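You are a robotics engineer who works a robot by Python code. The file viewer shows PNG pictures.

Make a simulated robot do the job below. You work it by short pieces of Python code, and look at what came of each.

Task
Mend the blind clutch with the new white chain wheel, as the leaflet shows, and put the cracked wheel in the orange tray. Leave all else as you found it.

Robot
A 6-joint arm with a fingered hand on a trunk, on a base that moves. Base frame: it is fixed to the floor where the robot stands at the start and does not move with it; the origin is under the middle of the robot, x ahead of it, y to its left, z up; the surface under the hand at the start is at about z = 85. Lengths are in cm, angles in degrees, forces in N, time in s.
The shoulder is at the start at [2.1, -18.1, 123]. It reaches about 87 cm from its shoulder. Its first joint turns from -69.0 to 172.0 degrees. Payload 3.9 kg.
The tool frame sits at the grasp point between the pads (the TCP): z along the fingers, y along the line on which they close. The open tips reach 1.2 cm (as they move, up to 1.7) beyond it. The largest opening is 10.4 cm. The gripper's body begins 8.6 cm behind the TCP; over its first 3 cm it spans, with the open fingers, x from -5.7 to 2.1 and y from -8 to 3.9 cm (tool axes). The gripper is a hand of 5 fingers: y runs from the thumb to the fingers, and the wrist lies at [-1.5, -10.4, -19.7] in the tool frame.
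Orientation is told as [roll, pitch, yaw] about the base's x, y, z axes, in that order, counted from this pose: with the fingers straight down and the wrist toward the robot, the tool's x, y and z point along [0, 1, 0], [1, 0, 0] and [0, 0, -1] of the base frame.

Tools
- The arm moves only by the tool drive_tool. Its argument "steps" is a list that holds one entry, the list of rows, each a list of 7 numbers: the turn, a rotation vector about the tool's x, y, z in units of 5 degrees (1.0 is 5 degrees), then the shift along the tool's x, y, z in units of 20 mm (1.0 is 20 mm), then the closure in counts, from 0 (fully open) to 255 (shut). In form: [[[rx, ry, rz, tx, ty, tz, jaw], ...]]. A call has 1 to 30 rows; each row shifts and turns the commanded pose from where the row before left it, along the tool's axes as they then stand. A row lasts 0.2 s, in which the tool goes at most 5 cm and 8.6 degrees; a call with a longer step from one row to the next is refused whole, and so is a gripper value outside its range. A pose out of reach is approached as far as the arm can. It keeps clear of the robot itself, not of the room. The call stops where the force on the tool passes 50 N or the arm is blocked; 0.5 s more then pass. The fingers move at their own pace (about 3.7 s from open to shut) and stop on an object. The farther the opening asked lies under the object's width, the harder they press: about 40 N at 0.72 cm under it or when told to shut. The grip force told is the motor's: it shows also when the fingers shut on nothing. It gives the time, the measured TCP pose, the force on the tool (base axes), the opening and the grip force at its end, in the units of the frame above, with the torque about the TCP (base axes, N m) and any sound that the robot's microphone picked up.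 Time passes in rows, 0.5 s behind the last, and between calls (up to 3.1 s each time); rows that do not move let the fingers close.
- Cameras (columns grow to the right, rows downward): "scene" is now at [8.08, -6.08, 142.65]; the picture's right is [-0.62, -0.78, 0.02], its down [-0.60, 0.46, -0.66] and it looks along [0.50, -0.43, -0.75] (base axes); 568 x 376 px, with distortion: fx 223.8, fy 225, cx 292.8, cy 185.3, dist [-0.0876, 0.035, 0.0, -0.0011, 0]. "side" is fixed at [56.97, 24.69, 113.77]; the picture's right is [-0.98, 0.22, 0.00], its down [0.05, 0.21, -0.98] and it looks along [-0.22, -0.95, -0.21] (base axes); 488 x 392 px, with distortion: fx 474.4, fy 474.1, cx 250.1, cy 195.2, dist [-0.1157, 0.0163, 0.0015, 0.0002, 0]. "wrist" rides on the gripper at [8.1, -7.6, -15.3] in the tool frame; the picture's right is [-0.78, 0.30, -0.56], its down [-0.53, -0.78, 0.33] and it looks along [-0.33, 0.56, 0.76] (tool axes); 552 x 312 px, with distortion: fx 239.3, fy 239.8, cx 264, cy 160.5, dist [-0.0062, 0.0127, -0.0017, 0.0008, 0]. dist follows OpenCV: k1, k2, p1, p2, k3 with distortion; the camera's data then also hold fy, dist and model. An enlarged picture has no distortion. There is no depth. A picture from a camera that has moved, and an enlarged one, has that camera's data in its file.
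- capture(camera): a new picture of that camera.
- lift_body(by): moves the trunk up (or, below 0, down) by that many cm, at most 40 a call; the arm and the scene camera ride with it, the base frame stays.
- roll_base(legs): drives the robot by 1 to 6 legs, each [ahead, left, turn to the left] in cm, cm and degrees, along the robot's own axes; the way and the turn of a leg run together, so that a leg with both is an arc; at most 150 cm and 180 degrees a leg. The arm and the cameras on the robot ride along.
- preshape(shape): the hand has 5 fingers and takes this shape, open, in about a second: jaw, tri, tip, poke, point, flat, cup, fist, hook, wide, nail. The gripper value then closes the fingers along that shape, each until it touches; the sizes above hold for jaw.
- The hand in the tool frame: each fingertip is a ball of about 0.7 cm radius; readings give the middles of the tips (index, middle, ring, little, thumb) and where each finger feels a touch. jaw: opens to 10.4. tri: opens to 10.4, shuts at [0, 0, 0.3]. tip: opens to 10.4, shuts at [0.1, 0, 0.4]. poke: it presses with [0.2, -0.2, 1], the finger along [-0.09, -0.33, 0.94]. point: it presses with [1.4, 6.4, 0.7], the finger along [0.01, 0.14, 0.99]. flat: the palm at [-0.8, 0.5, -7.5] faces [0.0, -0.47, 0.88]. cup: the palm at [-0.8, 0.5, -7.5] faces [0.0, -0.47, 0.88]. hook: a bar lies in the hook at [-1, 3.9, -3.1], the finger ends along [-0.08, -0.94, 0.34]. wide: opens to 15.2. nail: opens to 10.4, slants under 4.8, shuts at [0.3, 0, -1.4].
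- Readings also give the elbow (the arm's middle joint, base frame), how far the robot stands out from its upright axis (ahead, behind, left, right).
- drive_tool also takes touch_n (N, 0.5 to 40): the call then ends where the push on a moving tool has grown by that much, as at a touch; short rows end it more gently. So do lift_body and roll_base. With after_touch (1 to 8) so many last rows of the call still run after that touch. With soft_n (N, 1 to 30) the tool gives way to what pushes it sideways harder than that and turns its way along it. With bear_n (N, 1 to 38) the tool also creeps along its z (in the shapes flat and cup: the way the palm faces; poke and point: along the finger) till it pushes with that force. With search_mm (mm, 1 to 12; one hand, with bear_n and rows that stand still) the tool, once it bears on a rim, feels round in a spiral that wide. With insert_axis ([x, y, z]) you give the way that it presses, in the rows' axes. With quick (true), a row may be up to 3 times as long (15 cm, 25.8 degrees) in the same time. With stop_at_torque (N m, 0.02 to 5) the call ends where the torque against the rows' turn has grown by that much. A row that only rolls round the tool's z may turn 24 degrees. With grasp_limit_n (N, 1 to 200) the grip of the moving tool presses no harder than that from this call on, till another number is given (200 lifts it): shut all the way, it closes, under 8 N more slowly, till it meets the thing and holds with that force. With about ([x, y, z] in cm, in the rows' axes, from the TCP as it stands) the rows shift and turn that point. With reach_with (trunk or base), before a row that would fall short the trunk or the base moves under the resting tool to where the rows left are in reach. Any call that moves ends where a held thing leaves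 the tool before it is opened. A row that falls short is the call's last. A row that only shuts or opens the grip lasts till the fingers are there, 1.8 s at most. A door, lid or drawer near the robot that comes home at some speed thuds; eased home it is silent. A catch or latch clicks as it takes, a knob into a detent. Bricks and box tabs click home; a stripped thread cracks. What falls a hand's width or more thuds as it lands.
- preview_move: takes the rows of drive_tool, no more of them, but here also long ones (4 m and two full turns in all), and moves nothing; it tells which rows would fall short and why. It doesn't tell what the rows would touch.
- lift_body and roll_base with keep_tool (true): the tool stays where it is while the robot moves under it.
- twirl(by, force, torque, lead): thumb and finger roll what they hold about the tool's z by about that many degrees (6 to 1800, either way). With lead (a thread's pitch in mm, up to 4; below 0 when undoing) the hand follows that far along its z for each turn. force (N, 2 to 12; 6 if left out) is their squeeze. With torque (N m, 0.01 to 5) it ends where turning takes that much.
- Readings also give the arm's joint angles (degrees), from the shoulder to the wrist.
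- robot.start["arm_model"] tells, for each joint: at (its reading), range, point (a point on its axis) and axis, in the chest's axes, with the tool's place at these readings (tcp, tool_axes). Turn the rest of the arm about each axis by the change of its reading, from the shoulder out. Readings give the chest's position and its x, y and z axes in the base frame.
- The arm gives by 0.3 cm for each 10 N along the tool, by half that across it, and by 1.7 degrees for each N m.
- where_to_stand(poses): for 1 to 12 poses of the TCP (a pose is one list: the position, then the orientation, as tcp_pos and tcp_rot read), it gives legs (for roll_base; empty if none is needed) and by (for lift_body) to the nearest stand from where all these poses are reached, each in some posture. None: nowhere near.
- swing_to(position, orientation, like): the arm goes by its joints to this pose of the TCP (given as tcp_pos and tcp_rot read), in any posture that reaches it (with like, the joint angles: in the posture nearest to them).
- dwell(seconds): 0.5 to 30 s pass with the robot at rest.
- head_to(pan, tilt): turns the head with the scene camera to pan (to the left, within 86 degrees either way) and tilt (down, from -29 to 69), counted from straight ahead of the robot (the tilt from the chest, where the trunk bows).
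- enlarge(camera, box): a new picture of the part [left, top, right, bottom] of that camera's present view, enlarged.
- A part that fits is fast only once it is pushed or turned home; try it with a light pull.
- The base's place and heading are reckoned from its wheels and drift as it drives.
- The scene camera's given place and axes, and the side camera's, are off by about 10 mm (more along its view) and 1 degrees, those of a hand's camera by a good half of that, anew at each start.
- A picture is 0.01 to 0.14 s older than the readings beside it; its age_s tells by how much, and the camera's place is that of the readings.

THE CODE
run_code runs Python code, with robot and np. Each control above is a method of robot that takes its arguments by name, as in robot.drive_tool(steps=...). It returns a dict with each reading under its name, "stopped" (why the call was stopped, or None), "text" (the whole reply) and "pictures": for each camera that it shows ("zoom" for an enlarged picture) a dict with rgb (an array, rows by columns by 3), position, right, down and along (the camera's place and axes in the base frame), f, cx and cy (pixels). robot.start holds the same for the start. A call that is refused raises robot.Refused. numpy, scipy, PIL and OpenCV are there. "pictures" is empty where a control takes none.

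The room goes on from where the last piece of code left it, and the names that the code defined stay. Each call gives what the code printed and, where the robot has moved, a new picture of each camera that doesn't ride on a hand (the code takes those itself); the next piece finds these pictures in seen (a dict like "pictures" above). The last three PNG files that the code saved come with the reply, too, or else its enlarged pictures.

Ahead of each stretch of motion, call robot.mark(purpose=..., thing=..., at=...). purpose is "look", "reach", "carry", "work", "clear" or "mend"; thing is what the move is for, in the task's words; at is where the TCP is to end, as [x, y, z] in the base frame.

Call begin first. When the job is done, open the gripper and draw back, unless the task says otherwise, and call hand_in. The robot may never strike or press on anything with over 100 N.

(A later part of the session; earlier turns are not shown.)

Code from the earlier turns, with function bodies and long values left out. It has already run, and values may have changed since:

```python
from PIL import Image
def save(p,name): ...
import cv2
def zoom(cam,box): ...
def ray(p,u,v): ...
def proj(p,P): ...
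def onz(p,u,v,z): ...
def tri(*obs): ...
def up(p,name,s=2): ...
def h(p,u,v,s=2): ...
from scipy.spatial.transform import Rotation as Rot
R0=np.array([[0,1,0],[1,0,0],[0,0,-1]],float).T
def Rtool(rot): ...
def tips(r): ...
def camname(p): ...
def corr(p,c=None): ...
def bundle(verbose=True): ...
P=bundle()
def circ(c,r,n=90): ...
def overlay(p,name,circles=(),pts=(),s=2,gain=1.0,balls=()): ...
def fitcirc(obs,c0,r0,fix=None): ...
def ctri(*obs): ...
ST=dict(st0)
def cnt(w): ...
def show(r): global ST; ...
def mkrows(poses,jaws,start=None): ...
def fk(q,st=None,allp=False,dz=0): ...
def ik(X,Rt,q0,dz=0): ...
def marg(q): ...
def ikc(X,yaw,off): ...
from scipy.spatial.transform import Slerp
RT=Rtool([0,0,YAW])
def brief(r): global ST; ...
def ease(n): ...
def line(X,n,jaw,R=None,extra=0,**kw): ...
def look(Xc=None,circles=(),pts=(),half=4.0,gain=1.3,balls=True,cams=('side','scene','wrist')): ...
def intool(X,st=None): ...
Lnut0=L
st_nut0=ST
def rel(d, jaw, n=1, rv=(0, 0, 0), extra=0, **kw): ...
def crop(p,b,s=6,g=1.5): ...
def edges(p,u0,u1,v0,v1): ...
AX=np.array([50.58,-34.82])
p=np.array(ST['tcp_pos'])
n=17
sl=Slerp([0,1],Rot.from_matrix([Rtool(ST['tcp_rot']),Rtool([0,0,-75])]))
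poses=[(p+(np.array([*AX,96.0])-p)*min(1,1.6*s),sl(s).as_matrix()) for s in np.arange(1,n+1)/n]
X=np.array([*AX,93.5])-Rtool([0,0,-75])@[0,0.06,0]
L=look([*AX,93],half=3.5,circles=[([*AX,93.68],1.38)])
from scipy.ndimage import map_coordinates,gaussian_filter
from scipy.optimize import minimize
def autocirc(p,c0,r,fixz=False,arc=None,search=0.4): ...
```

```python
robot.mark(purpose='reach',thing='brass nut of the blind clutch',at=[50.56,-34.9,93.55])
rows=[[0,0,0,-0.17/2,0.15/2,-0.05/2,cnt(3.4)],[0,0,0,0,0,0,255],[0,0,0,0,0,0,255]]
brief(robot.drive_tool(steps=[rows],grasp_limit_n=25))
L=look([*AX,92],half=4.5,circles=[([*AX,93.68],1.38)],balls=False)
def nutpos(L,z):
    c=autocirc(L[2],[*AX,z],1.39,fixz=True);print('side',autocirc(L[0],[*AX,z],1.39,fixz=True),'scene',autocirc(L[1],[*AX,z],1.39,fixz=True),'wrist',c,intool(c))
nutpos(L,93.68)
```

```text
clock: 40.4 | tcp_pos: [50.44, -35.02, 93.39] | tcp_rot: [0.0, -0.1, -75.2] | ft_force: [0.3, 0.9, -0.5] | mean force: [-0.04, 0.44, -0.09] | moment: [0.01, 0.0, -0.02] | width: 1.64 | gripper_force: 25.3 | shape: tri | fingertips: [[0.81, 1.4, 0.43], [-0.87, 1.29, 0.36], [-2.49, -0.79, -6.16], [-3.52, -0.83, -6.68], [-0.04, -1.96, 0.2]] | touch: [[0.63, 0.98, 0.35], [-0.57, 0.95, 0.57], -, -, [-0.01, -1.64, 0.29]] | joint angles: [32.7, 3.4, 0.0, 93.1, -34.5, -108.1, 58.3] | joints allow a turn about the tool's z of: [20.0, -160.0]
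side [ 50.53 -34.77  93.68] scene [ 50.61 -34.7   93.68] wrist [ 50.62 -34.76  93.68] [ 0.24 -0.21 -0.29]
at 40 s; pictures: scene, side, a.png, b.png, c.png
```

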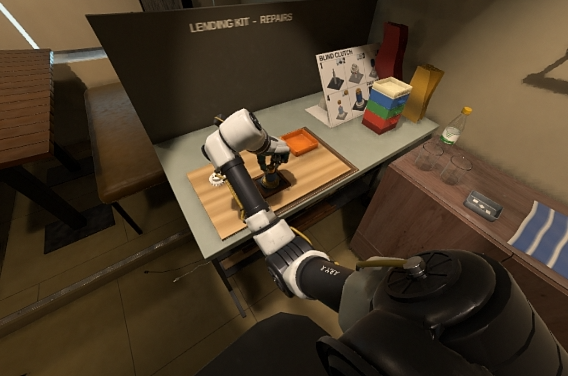

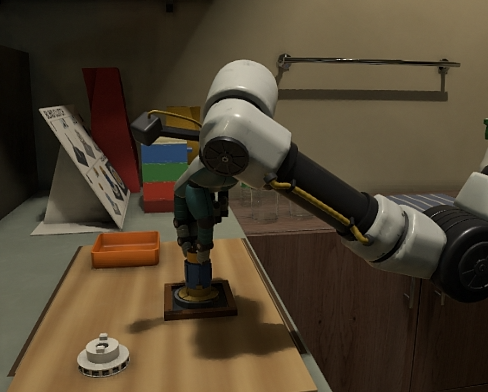

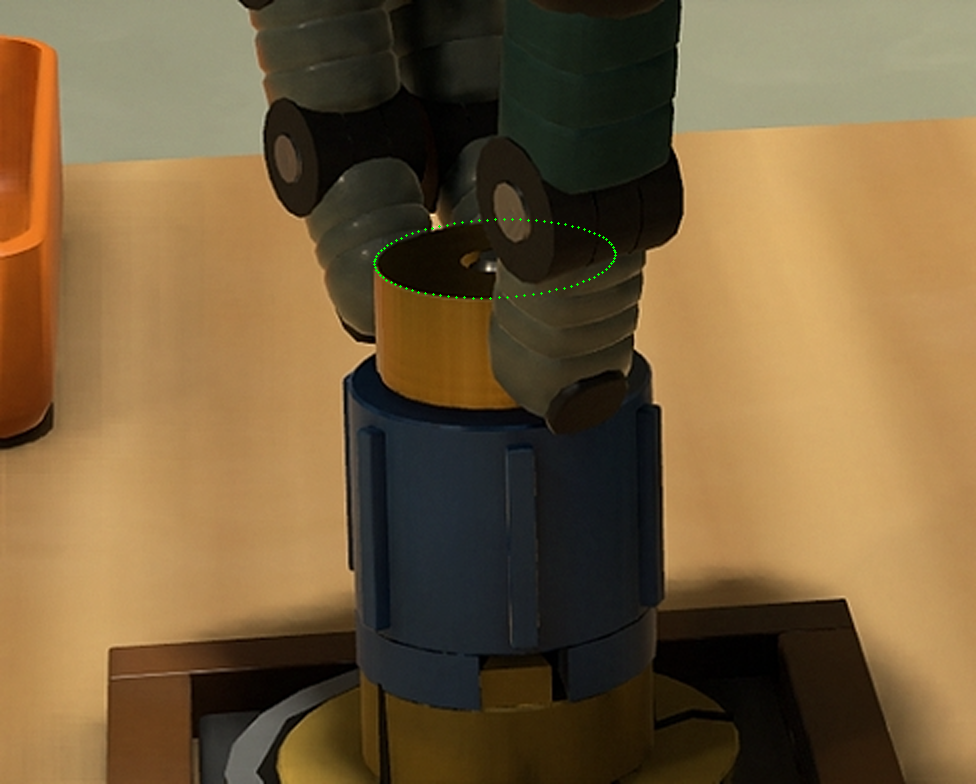

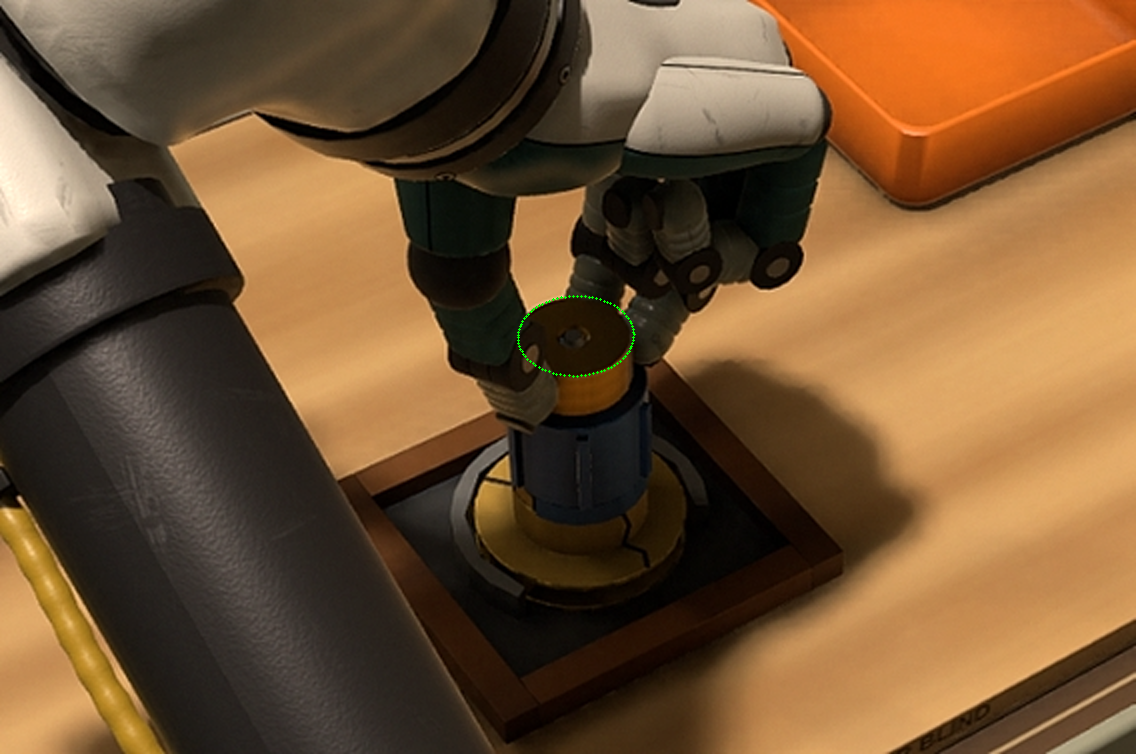

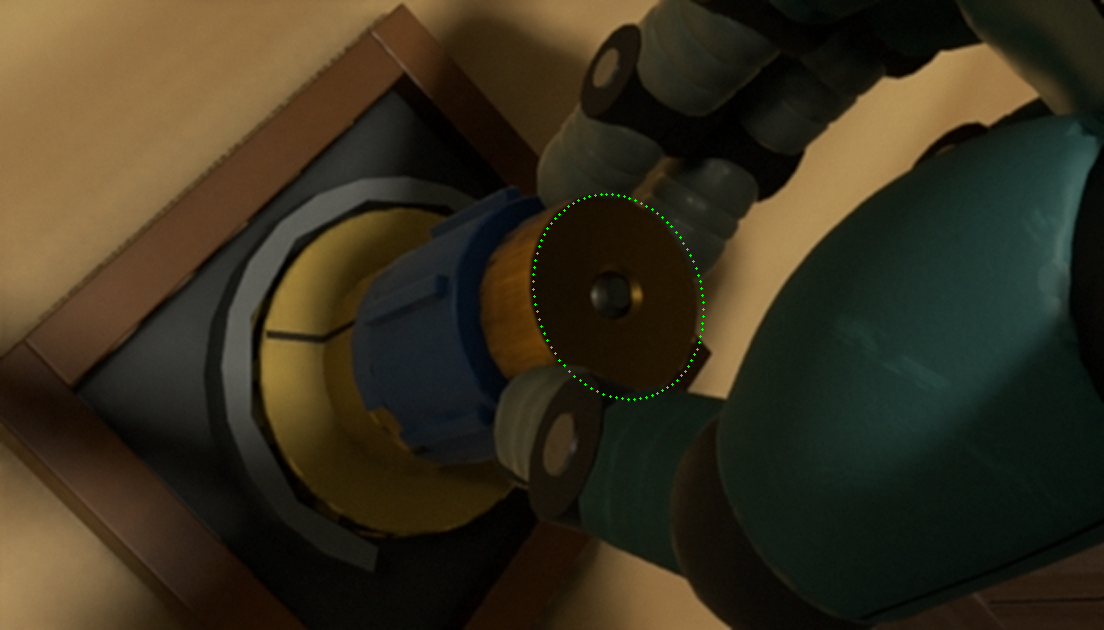

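```python
AB=[0.05,-0.18,0]
robot.mark(purpose='work',thing='brass nut of the blind clutch',at=[50.6,-34.9,93.45])
rows=[[0,0,-a/5,0,0,0,255] for a in (2,3,4,5,6,7,8)]
brief(robot.drive_tool(steps=[rows],about=AB,stop_at_torque=0.9))
L=look([*AX,91],half=5.5,circles=[([*AX,93.68],1.38)],balls=False,pts=[P[k] for k in ('f1','f2','f3','f4')]);nutpos(L,93.68)
```

```text
clock: 42.3 | tcp_pos: [50.77, -34.77, 93.53] | tcp_rot: [-0.1, 0.0, -40.3] | ft_force: [2.9, 1.1, 0.0] | moment: [-0.04, -0.11, -0.03] | width: 1.41 | gripper_force: 24.9 | shape: tri | fingertips: [[0.93, 1.17, 0.46], [-0.9, 1.46, 0.37], [-2.5, -0.35, -6.57], [-3.64, -0.59, -7.11], [-0.64, -2.04, 0.19]] | touch: [[0.64, 0.87, 0.4], [-0.7, 1.1, 0.38], -, -, [-0.49, -1.46, 0.28]] | joint angles: [25.6, 10.9, 0.0, 106.7, -12.5, -100.1, 33.0] | joints allow a turn about the tool's z of: [50.0, -120.0]
side [ 50.51 -35.01  93.68] scene [ 50.66 -34.81  93.68] wrist [ 50.55 -34.78  93.68] [-0.15 -0.16 -0.15]
at 42 s; pictures: scene, side, a.png, b.png, c.png
```

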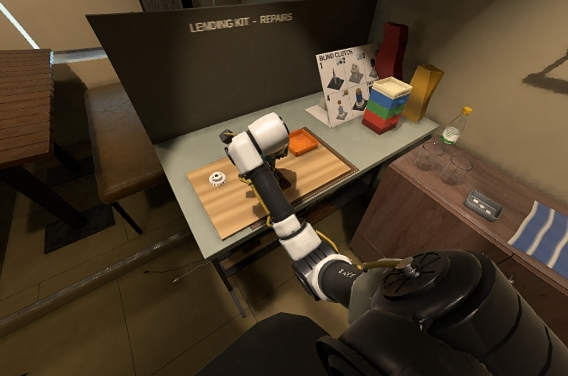

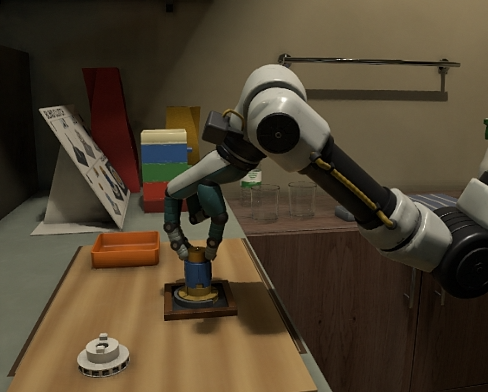

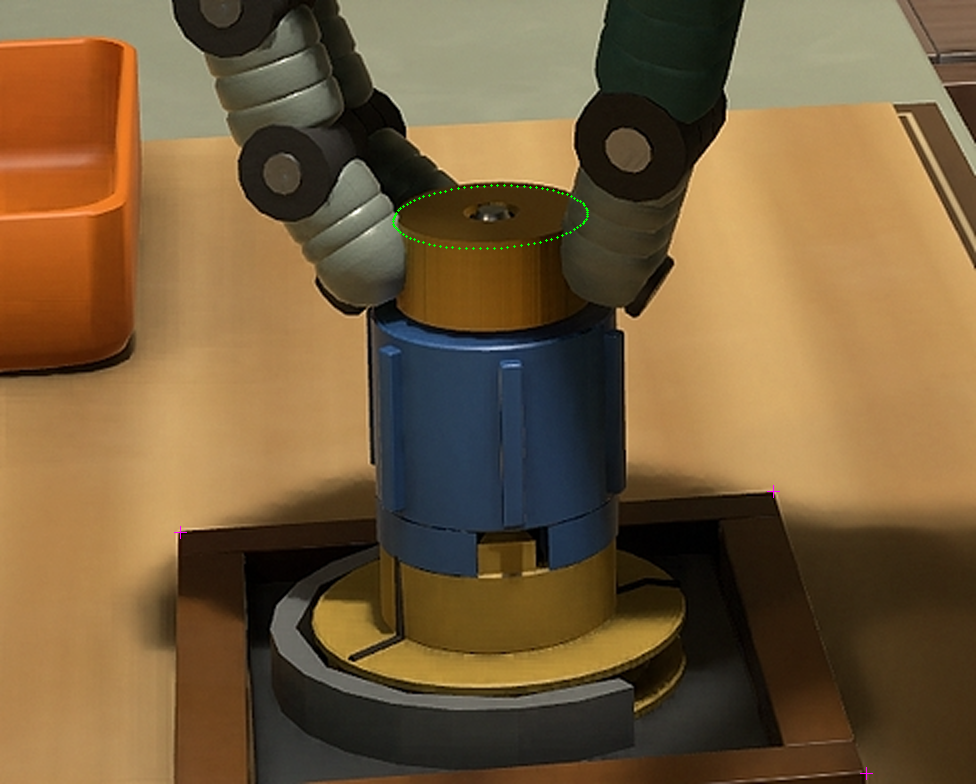

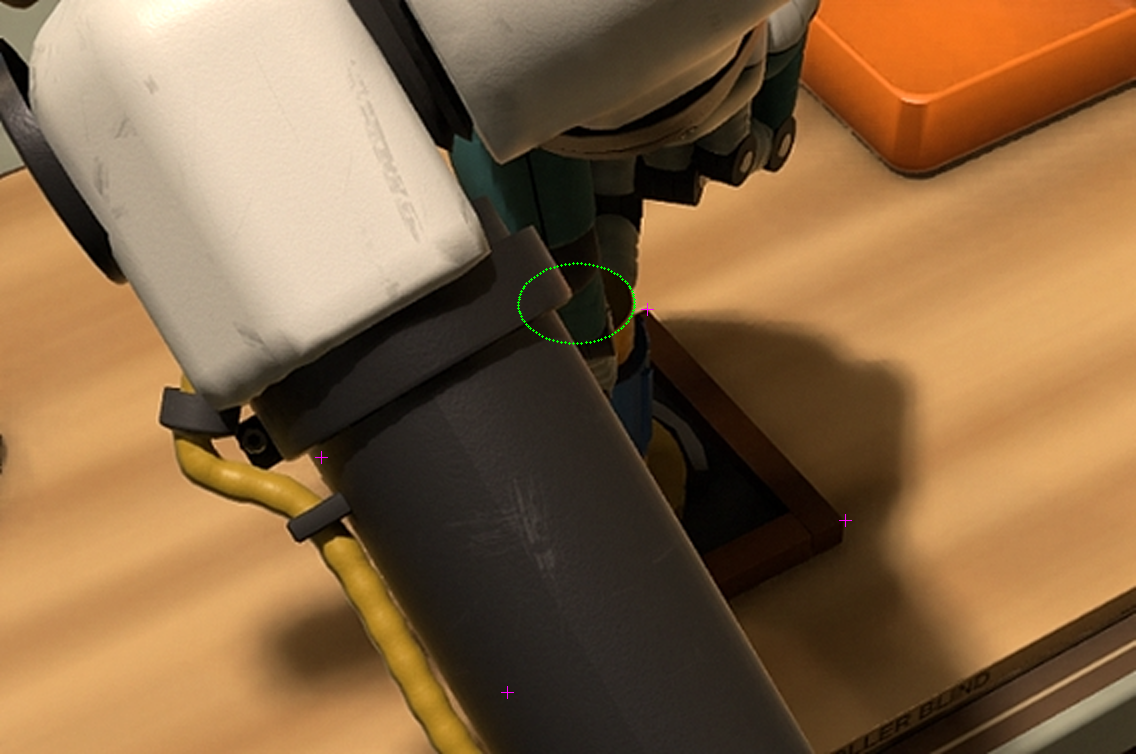

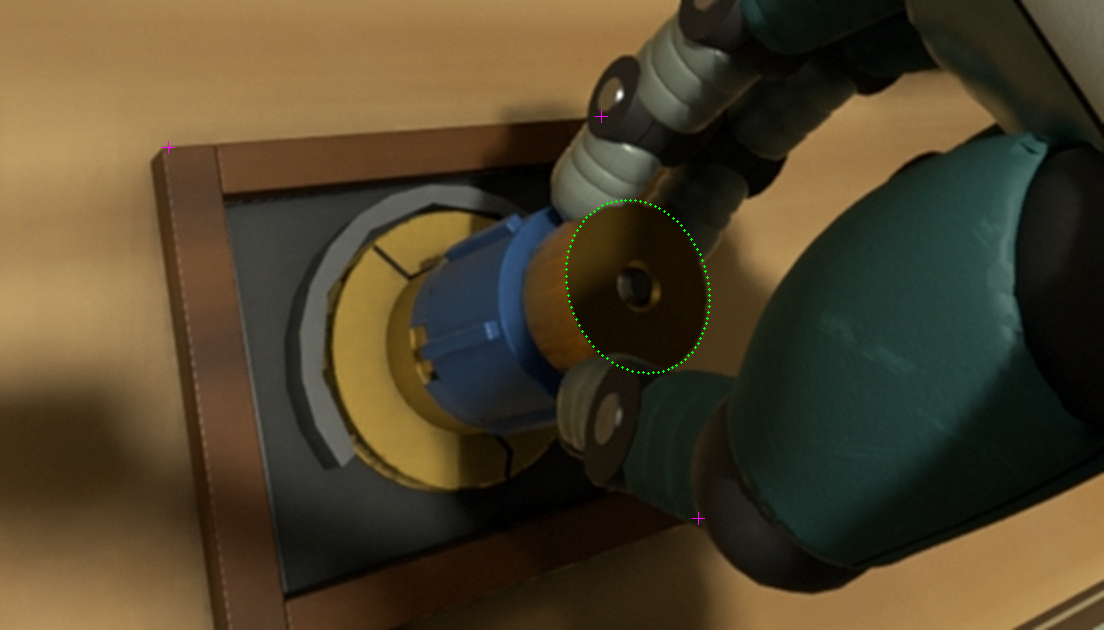

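```python
AB=[0.0,-0.1,0]
rows=[[0,0,-a/5,0,0,0,255] for a in (2,6,10,14,16,16,16,14,10,4)]
brief(robot.drive_tool(steps=[rows],about=AB,grasp_limit_n=8))
L=look([*AX,91],half=5.5,circles=[([*AX,93.68],1.38)],balls=False,pts=[P[k] for k in ('f1','f2','f3','f4')]);nutpos(L,93.68)
```

```text
clock: 44.7 | tcp_pos: [50.46, -34.74, 93.47] | tcp_rot: [-0.2, -0.4, 68.0] | ft_force: [0.2, 0.9, -0.5] | moment: [0.02, -0.03, -0.01] | width: 1.9 | gripper_force: 8.3 | shape: tri | fingertips: [[0.91, 1.48, 0.41], [-0.84, 1.33, 0.43], [-2.5, -0.35, -6.57], [-3.64, -0.59, -7.11], [-0.01, -2.1, 0.18]] | touch: [[0.74, 1.08, 0.45], [-0.58, 1.0, 0.4], -, -, [0.02, -1.52, 0.3]] | joint angles: [35.2, 36.4, 0.0, 89.6, 71.4, -103.6, -54.0] | joints allow a turn about the tool's z of: [160.0, -10.0]
side [ 50.56 -34.9   93.68] scene [ 50.62 -34.83  93.68] wrist [ 50.36 -34.74  93.68] [ 0.1  -0.04 -0.21]
at 45 s; pictures: scene, side, a.png, b.png, c.png
```

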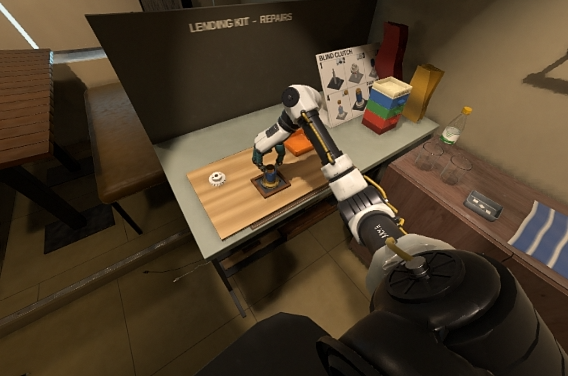

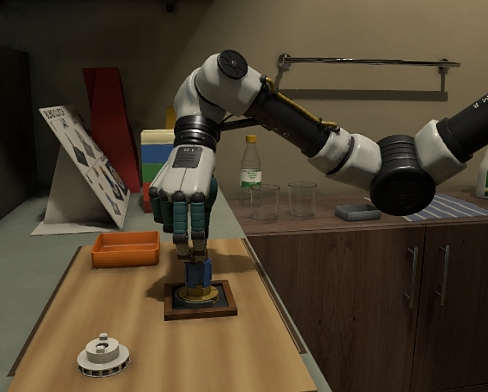

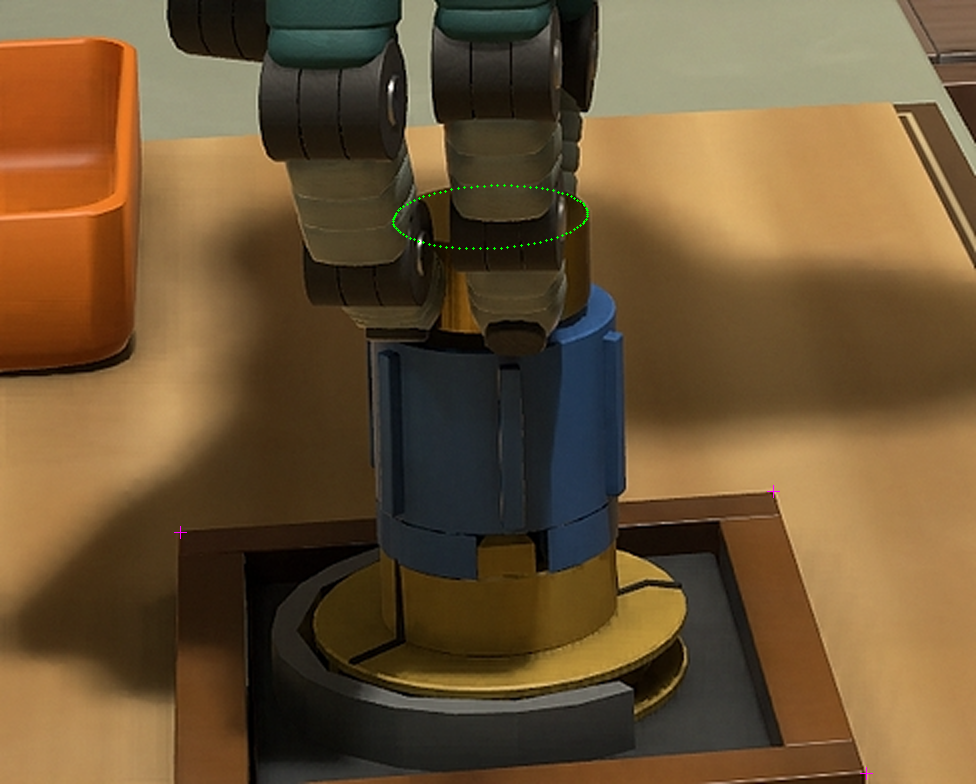

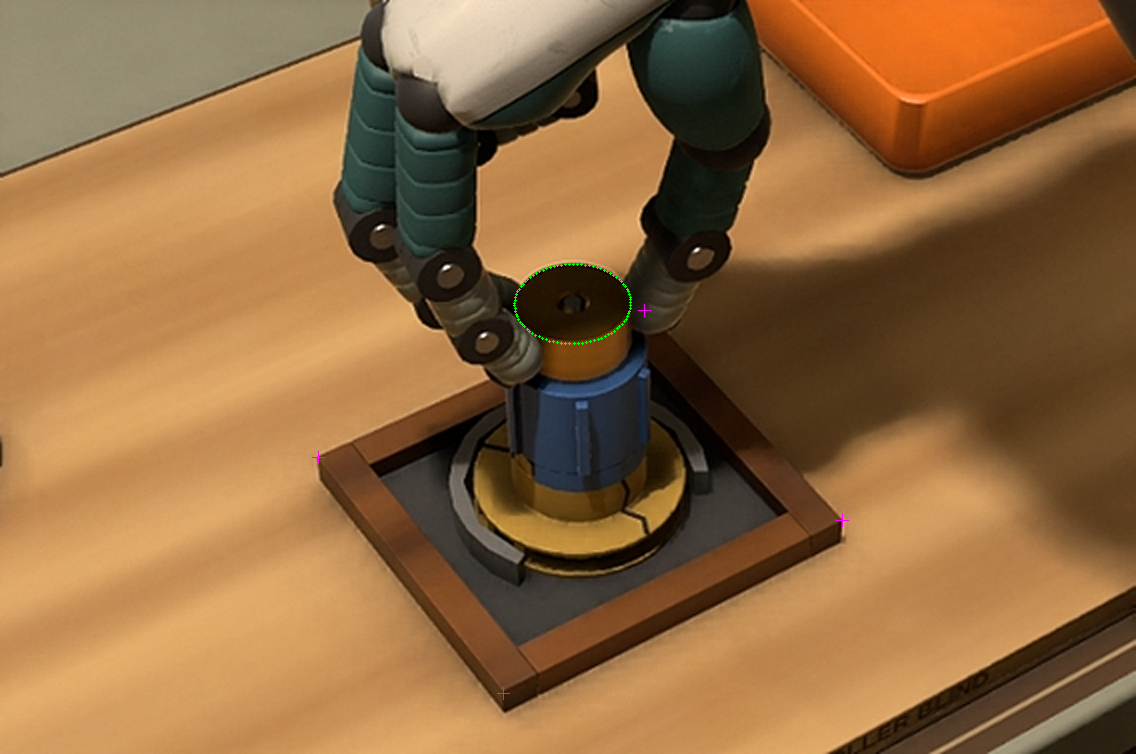

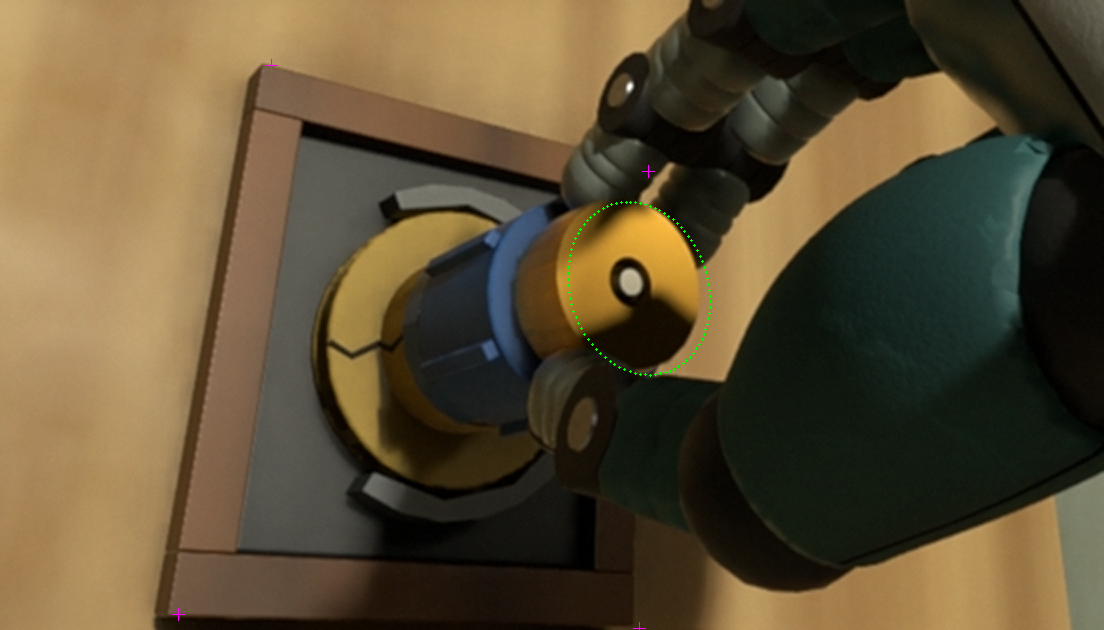

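```python
PROF=np.array([6,16,22,24,24,22,18,12,4.]);print(PROF.sum())
OP=cnt(3.5)
def back_rows(sg,dz=0): 
    return [[0,0,0,0,0,0,OP]]+[[0,0,float(-sg*a/5),0,0,float(-dz/2 if i==0 else 0),OP] for i,a in enumerate(PROF)]
def turn_rows(sg): 
    return [[0,0,0,0,0,0,255]]+[[0,0,float(sg*a/5),0,0,0,255] for a in PROF]
NB=[160,236,240,300]
def one(r):
    global ST
    ST=r;print(r['clock'],r['tcp_pos'],r['tcp_rot'],'F',r['ft_force'],'M',r['moment'],'w',r['width'],r['gripper_force'],r['stopped'],[l for l in r['text'].split('\n') if 'sound' in l or 'short' in l or 'heard' in l])
robot.mark(purpose='work',thing='brass nut of the blind clutch',at=[50.6,-34.9,93.6])
NP=[]
one(robot.drive_tool(steps=[back_rows(-1,0.08)],about=AB));NP.append(zoom('side',NB))
for k in range(2):
    one(robot.drive_tool(steps=[turn_rows(-1)+back_rows(-1,0.03)],about=AB,grasp_limit_n=8));NP.append(zoom('side',NB))
    if ST['stopped']: break
Image.fromarray(np.hstack([crop(p,[150,40,270,200],s=4,g=2) for p in NP])).save('a.png')
```

```text
148.0
47.7 [50.54, -35.01, 93.51] [0.2, -0.2, -80.4] F [0.0, 0.7, -0.7] M [0.04, 0.04, -0.02] w 3.63 0.0 None []
53.9 [50.51, -35.07, 93.68] [0.1, 0.0, -80.3] F [0.2, -0.3, 0.3] M [-0.02, -0.02, 0.01] w 3.58 0.1 None []
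60.1 [50.52, -35.01, 93.61] [0.3, 0.0, -80.7] F [-0.2, -0.2, 0.4] M [-0.02, 0.0, 0.0] w 3.5 0.1 None []
at 60 s; pictures: scene, side, a.png
```

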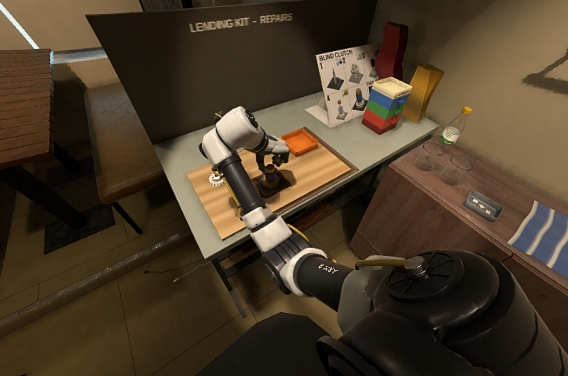

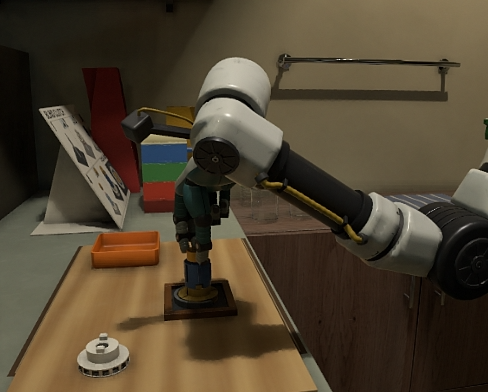

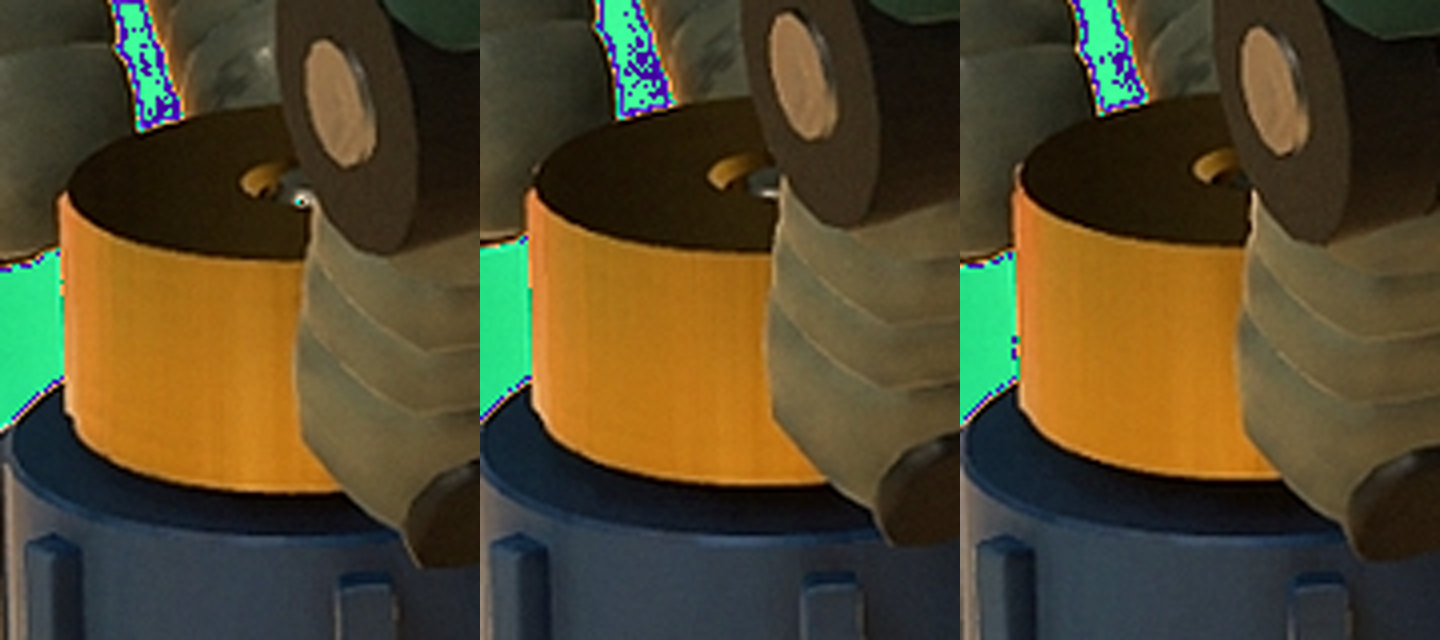

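```python
def crop(p,b,s=6,g=1.5): return cv2.resize(np.clip(p['rgb'][b[1]:b[3],b[0]:b[2]].astype(float)*g,0,255).astype(np.uint8),None,fx=s,fy=s,interpolation=cv2.INTER_CUBIC)
def nutgap(p):
    im=p['rgb'].astype(float)
    col=im[:,208:216].mean(1);o=col[:,0]-col[:,2]
    d=-np.diff(o);i=100+d[100:172].argmax();w=np.maximum(d[i-1:i+2],0);nb=(np.arange(i-1,i+2)*w).sum()/w.sum()
    # drum: shift of its lower part against the first picture
    def bl(q): 
        a=q['rgb'].astype(np.float32);return (a[...,2]-a[...,0])/(a.sum(2)+10)
    m=cv2.matchTemplate(bl(p)[265:345,150:260],bl(NP[0])[280:330,165:245],cv2.TM_CCOEFF_NORMED);_,mx,_,(x,y)=cv2.minMaxLoc(m)
    y=int(np.clip(y,1,m.shape[0]-2));dy=y-15+0.5*(m[y-1,x]-m[y+1,x])/(m[y-1,x]-2*m[y,x]+m[y+1,x])
    return nb,dy,x-15
qq=corr(NP[0]);PXZ=(proj(qq,[*AX,92.4])-proj(qq,[*AX,93.4]))[0,1];print(PXZ)
nb0=nutgap(NP[0])[0]
def rise(p): nb,dy,dx=nutgap(p);return round((nb0-nb+dy)/PXZ+0.035,3),round(float(dy),1),dx
RS=[rise(p) for p in NP];print(RS)
for k in range(7):
    one(robot.drive_tool(steps=[turn_rows(-1)+back_rows(-1,0.033)],about=AB,grasp_limit_n=8));NP.append(zoom('side',NB));RS.append(rise(NP[-1]));print('   ',RS[-1])
    if ST['stopped'] or RS[-1][0]-RS[-2][0]<0.012 or abs(RS[-1][1])>4 or abs(RS[-1][2])>10: break
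Image.fromarray(np.hstack([crop(p,[130,10,330,350],s=2,g=1.7) for p in NP[-3:]])).save('a.png')
```

```text
43.05621352352932
[(np.float64(0.035), 0.0, 0), (np.float64(0.071), -0.1, -3), (np.float64(0.108), 0.0, -2)]
66.0 [50.6, -35.0, 93.68] [0.1, -0.3, -80.4] F [1.2, -0.6, -0.1] M [-0.01, 0.02, -0.01] w 3.64 0.1 None []
    (np.float64(0.15), 0.1, -2)
72.5 [50.58, -34.96, 93.69] [0.0, -0.3, -80.2] F [0.0, -0.2, 0.1] M [-0.02, -0.03, -0.02] w 3.53 0.0 None []
    (np.float64(0.198), -0.1, 0)
78.5 [50.61, -34.98, 93.71] [0.0, -0.4, -80.1] F [0.0, -0.2, -0.9] M [0.03, 0.01, 0.02] w 3.55 0.0 None []
    (np.float64(0.235), 0.4, -1)
84.5 [50.49, -35.06, 93.89] [0.0, -0.2, -80.2] F [0.3, 1.2, 0.2] M [0.0, 0.01, 0.02] w 3.65 0.1 None []
    (np.float64(0.278), 0.4, -1)
90.5 [50.5, -35.03, 93.86] [0.3, 0.0, -80.4] F [-0.7, 0.3, 0.2] M [0.03, 0.03, 0.02] w 3.52 0.0 None []
    (np.float64(0.32), 0.4, -1)
96.5 [50.48, -35.05, 93.91] [0.2, 0.0, -80.2] F [-0.7, 0.1, 0.4] M [0.01, 0.0, 0.02] w 3.54 0.0 None []
    (np.float64(0.362), 0.3, -1)
102.5 [50.5, -35.05, 93.94] [0.0, -0.1, -80.3] F [0.4, 0.2, -0.2] M [0.02, 0.02, 0.03] w 3.4 0.0 None []
    (np.float64(0.403), 0.2, -2)
at 103 s; pictures: scene, side, a.png
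```

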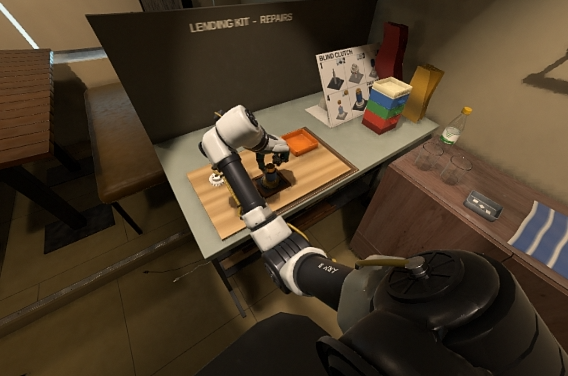

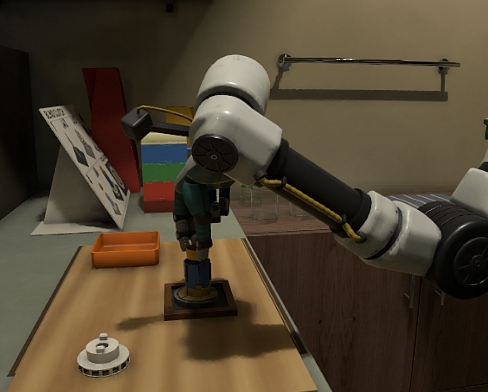

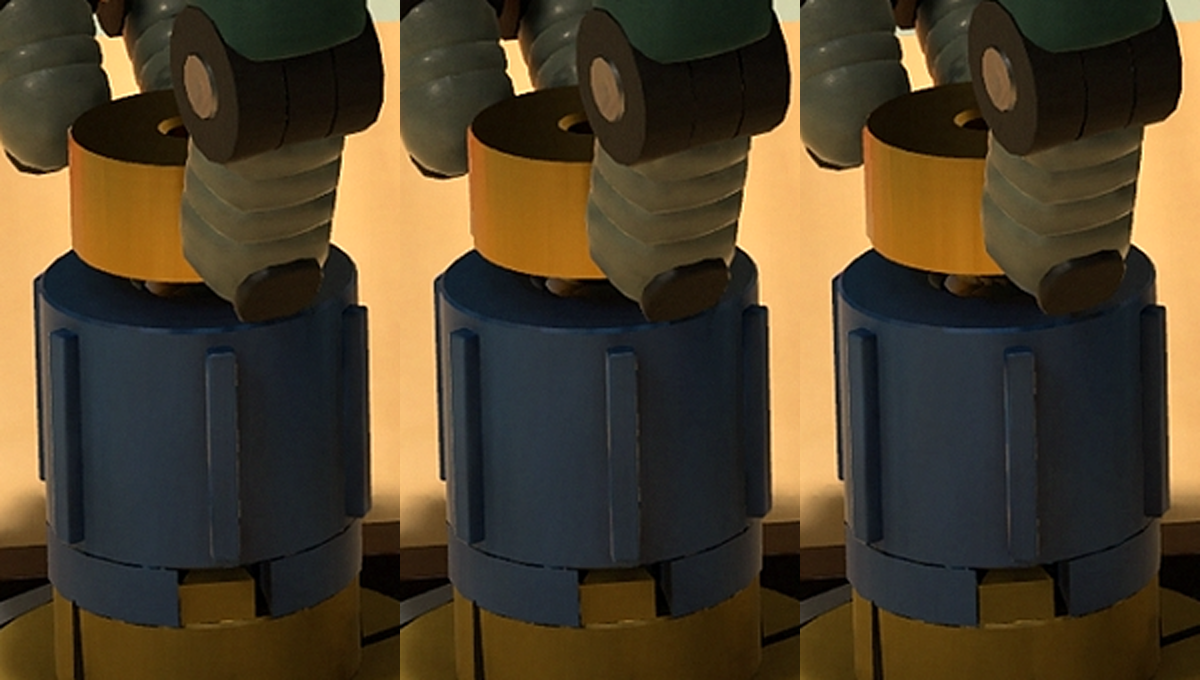

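```python
robot.mark(purpose='work',thing='brass nut of the blind clutch',at=[50.55,-35.0,94.4])
for k in range(10):
    one(robot.drive_tool(steps=[turn_rows(-1)+back_rows(-1,0.043)],about=AB,grasp_limit_n=8));NP.append(zoom('side',NB));RS.append(rise(NP[-1]));print('   ',RS[-1])
    if ST['stopped'] or RS[-1][0]-RS[-2][0]<0.022 or abs(RS[-1][1])>4 or abs(RS[-1][2])>10: break
Image.fromarray(np.hstack([crop(p,[130,0,330,340],s=2,g=1.7) for p in NP[-3:]])).save('a.png')
```

```text
108.5 [50.52, -35.02, 93.97] [0.3, -0.3, -80.4] F [0.3, 0.3, 0.3] M [0.02, 0.0, -0.03] w 3.57 0.1 None []
    (np.float64(0.409), 0.3, -1)
at 109 s; pictures: scene, side, a.png
```

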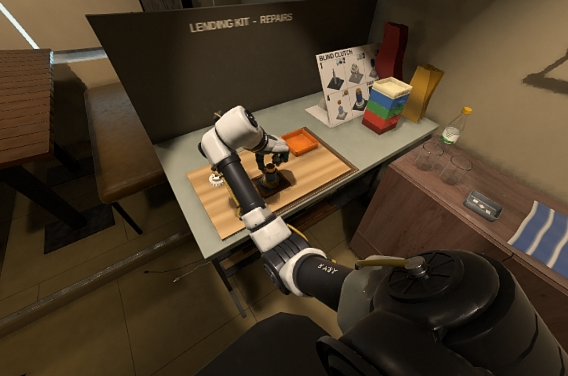

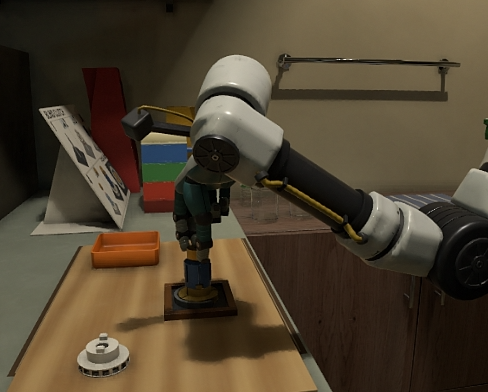

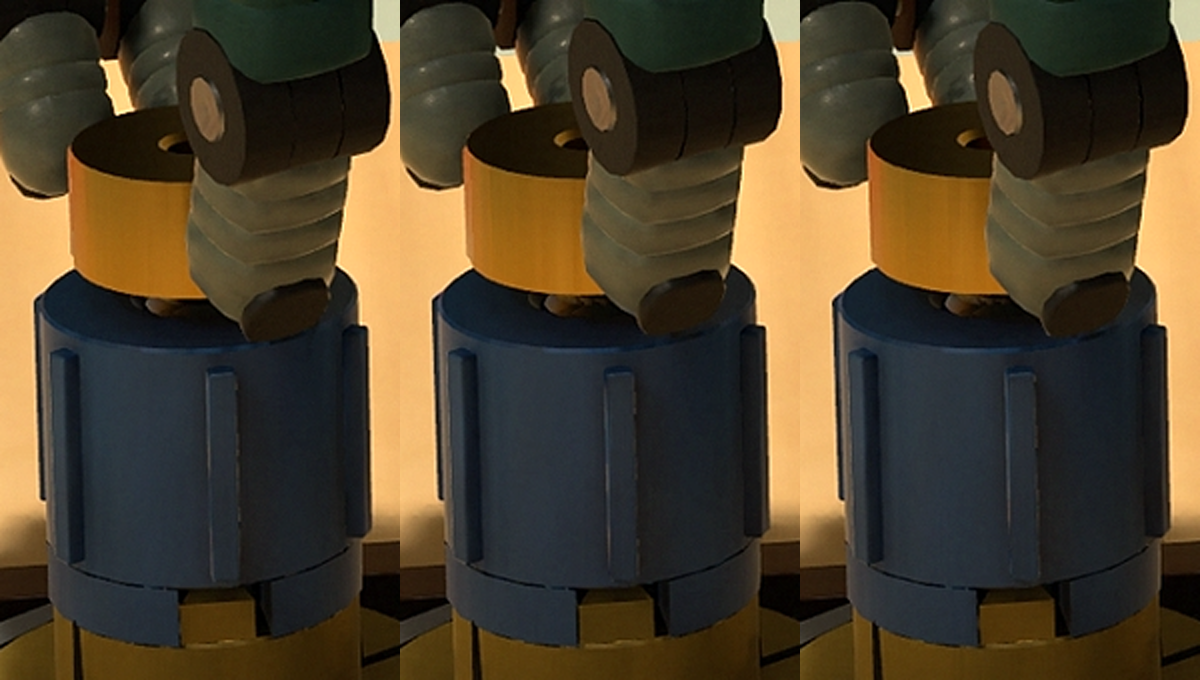

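```python
CMD=[np.array([50.52,-35.03,93.99]),Rtool([0.13,-0.17,-80.3])]
def cmdst(): return {'tcp_pos':CMD[0],'tcp_rot':Rot.from_matrix(CMD[1]@R0.T).as_euler('xyz',degrees=True)}
def drive(rows,**kw):
    r=robot.drive_tool(steps=[[[float(v) for v in row] for row in rows]],**kw);ab=np.array(kw.get('about',[0,0,0]),float)
    p,R=CMD
    for row in rows:
        c=p+R@ab+R@np.array(row[3:6])*2;R=R@Rot.from_rotvec(np.radians(np.array(row[:3])*5.)).as_matrix();p=c-R@ab
    CMD[0],CMD[1]=p,R
    brief(r);print('   cmd',CMD[0],cmdst()['tcp_rot'],'meas-cmd',np.array(r['tcp_pos'])-CMD[0]);return r
robot.mark(purpose='carry',thing='brass nut of the blind clutch',at=[50.6,-34.9,94.4])
drive([[0,0,0,0,0,0,255]]+[[0,0,-a/5,0,0,0,255] for a in (6,16,22,18,11,3.8)]+[[0,0,0,0,0,-0.1/2,255],[0,0,0,0,0,-0.15/2,255],[0,0,0,0,0,-0.15/2,255]],about=AB,grasp_limit_n=8)
CMD_nut=[CMD[0].copy(),CMD[1].copy()]
p=zoom('side',NB);print(rise(p))
L=look([*AX,93],half=4,balls=False,circles=[([*AX,94.49],1.38)]);nutpos(L,94.49);Lnut1=L;st_nut1=ST
```

```text
clock: 111.9 | tcp_pos: [50.68, -34.94, 94.29] | tcp_rot: [-0.1, -0.1, -3.6] | ft_force: [0.4, 0.6, -0.6] | moment: [0.03, -0.03, -0.04] | width: 2.06 | gripper_force: 7.9 | shape: tri | fingertips: [[0.94, 1.34, 0.44], [-0.88, 1.5, 0.39], [-2.52, -0.55, -6.46], [-3.69, -0.42, -7.14], [-0.16, -2.17, 0.27]] | touch: [[0.68, 0.97, 0.44], [-0.58, 1.11, 0.43], -, -, [-0.11, -1.45, 0.3]] | joint angles: [21.3, 27.9, 0.0, 113.1, 24.2, -93.0, 13.1] | joints allow a turn about the tool's z of: [90.0, -80.0]
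   cmd [ 50.6  -34.94  94.39] [-0.14 -0.17 -3.5 ] meas-cmd [ 0.08 -0.   -0.1 ]
(np.float64(0.684), -4.9, -2)
side [ 50.62 -34.52  94.49] scene [ 50.45 -34.97  94.49] wrist [ 50.56 -34.77  94.49] [ 0.16 -0.13 -0.2 ]
at 112 s; pictures: scene, side, a.png, b.png, c.png
```

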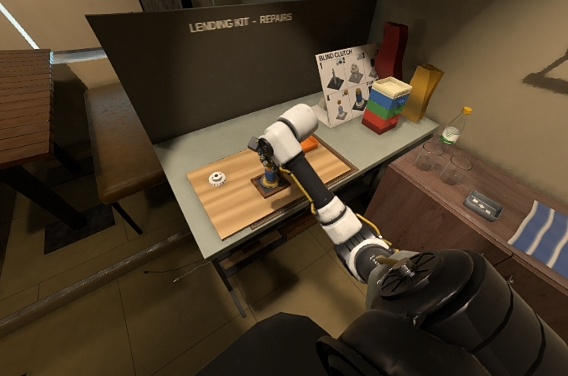

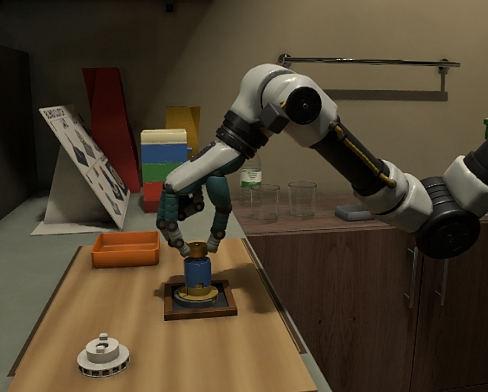

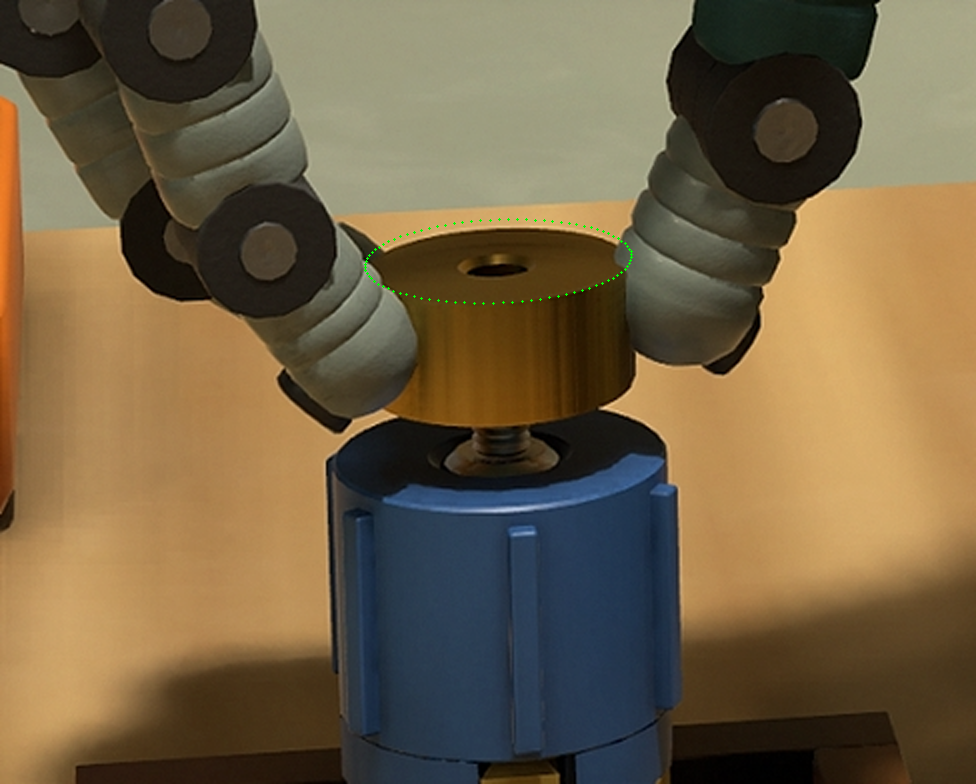

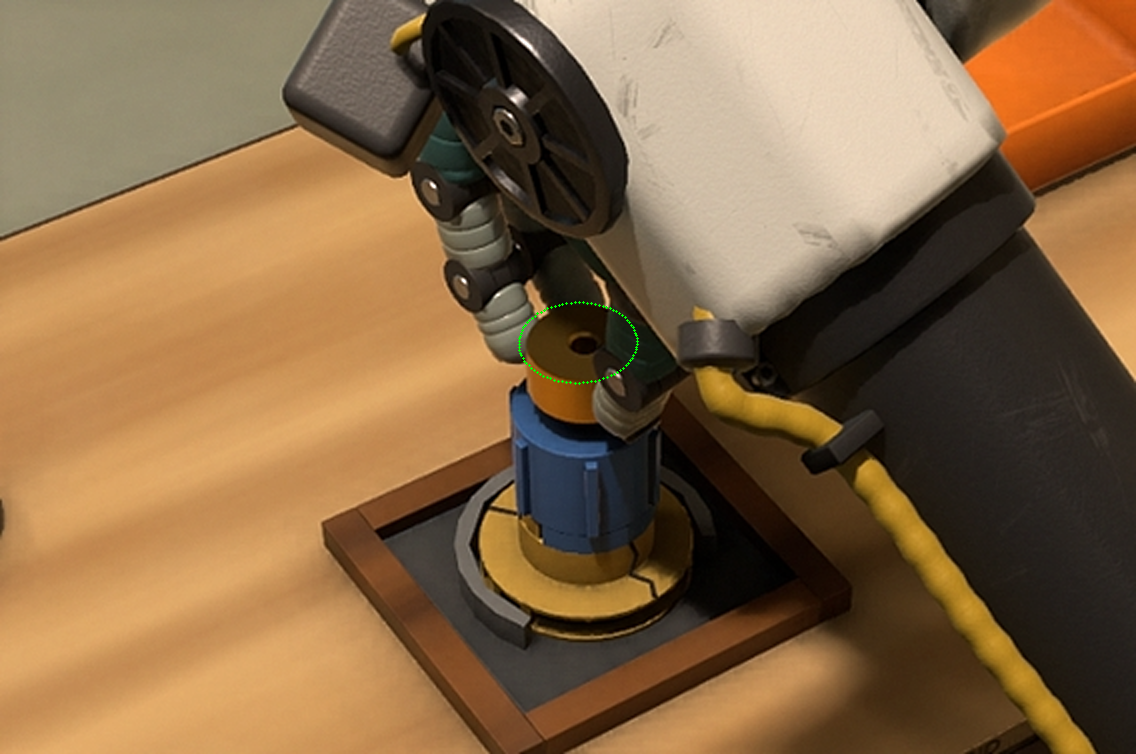

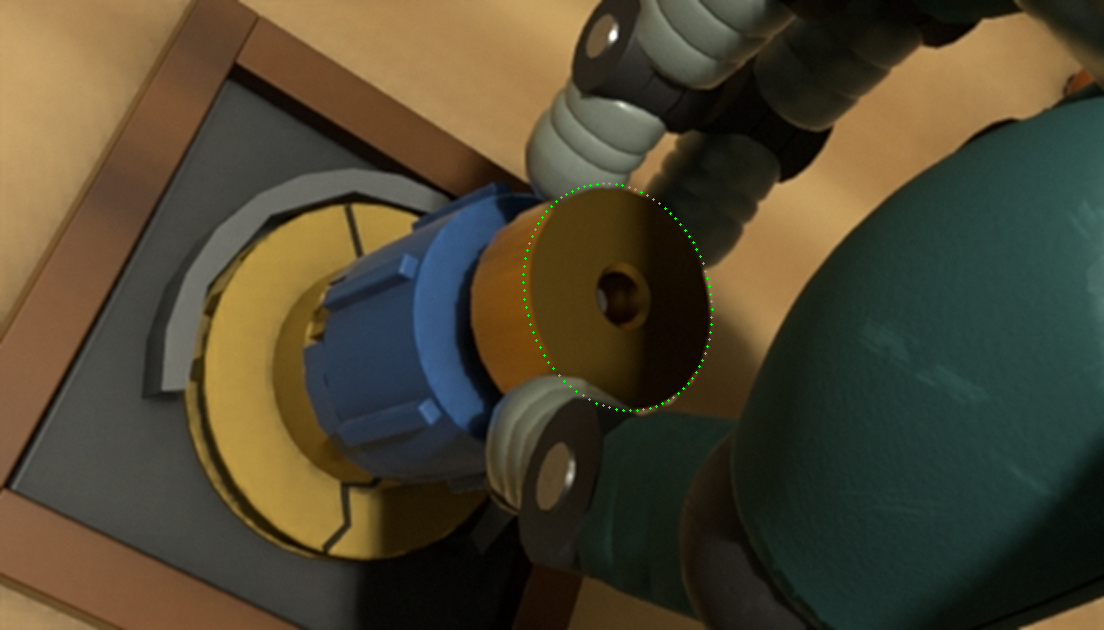

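```python
def go(pts,jaw,R=None,**kw):
    # pts: list of TCP positions, one per row; orientation blends to R
    R=CMD[1] if R is None else R;n=len(pts);sl=Slerp([0,1],Rot.from_matrix([CMD[1],R]))
    jaws=jaw if hasattr(jaw,'__len__') else [jaw]*n
    return drive(mkrows([(X,sl(min(s,1)).as_matrix()) for X,s in zip(pts,ease(n))],jaws,cmdst()),**kw)
def seg(a,b,n): return [np.array(a)+(np.array(b)-np.array(a))*s for s in ease(n)]
c=CMD[0]+[0,0.15,0]
robot.mark(purpose='carry',thing='brass nut of the blind clutch',at=[float(v) for v in c+[0,0,1.1]])
go([c]+seg(c,c+[0,0,1.1],5),255,R=RT)
L=look([*AX,92],half=5.5,balls=False,circles=[([*AX,92.27],1.76)],pts=[[*AX,93.68]]);Lnut2=L
```

```text
clock: 113.6 | tcp_pos: [50.69, -34.86, 95.4] | tcp_rot: [-0.1, 0.0, -3.6] | ft_force: [0.0, 0.1, -0.2] | moment: [-0.02, -0.01, -0.01] | width: 2.06 | gripper_force: 8.4 | shape: tri | fingertips: [[0.94, 1.34, 0.44], [-0.88, 1.5, 0.39], [-2.52, -0.55, -6.46], [-3.69, -0.42, -7.14], [-0.16, -2.17, 0.27]] | touch: [[0.63, 0.92, 0.41], [-0.67, 1.1, 0.36], -, -, [-0.08, -1.5, 0.31]] | joint angles: [22.5, 28.1, 0.0, 113.8, 24.6, -94.9, 13.5] | joints allow a turn about the tool's z of: [80.0, -80.0]
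   cmd [ 50.6  -34.79  95.49] [ 0.   0.  -3.5] meas-cmd [ 0.09 -0.07 -0.09]
at 114 s; pictures: scene, side, a.png, b.png, c.png
```

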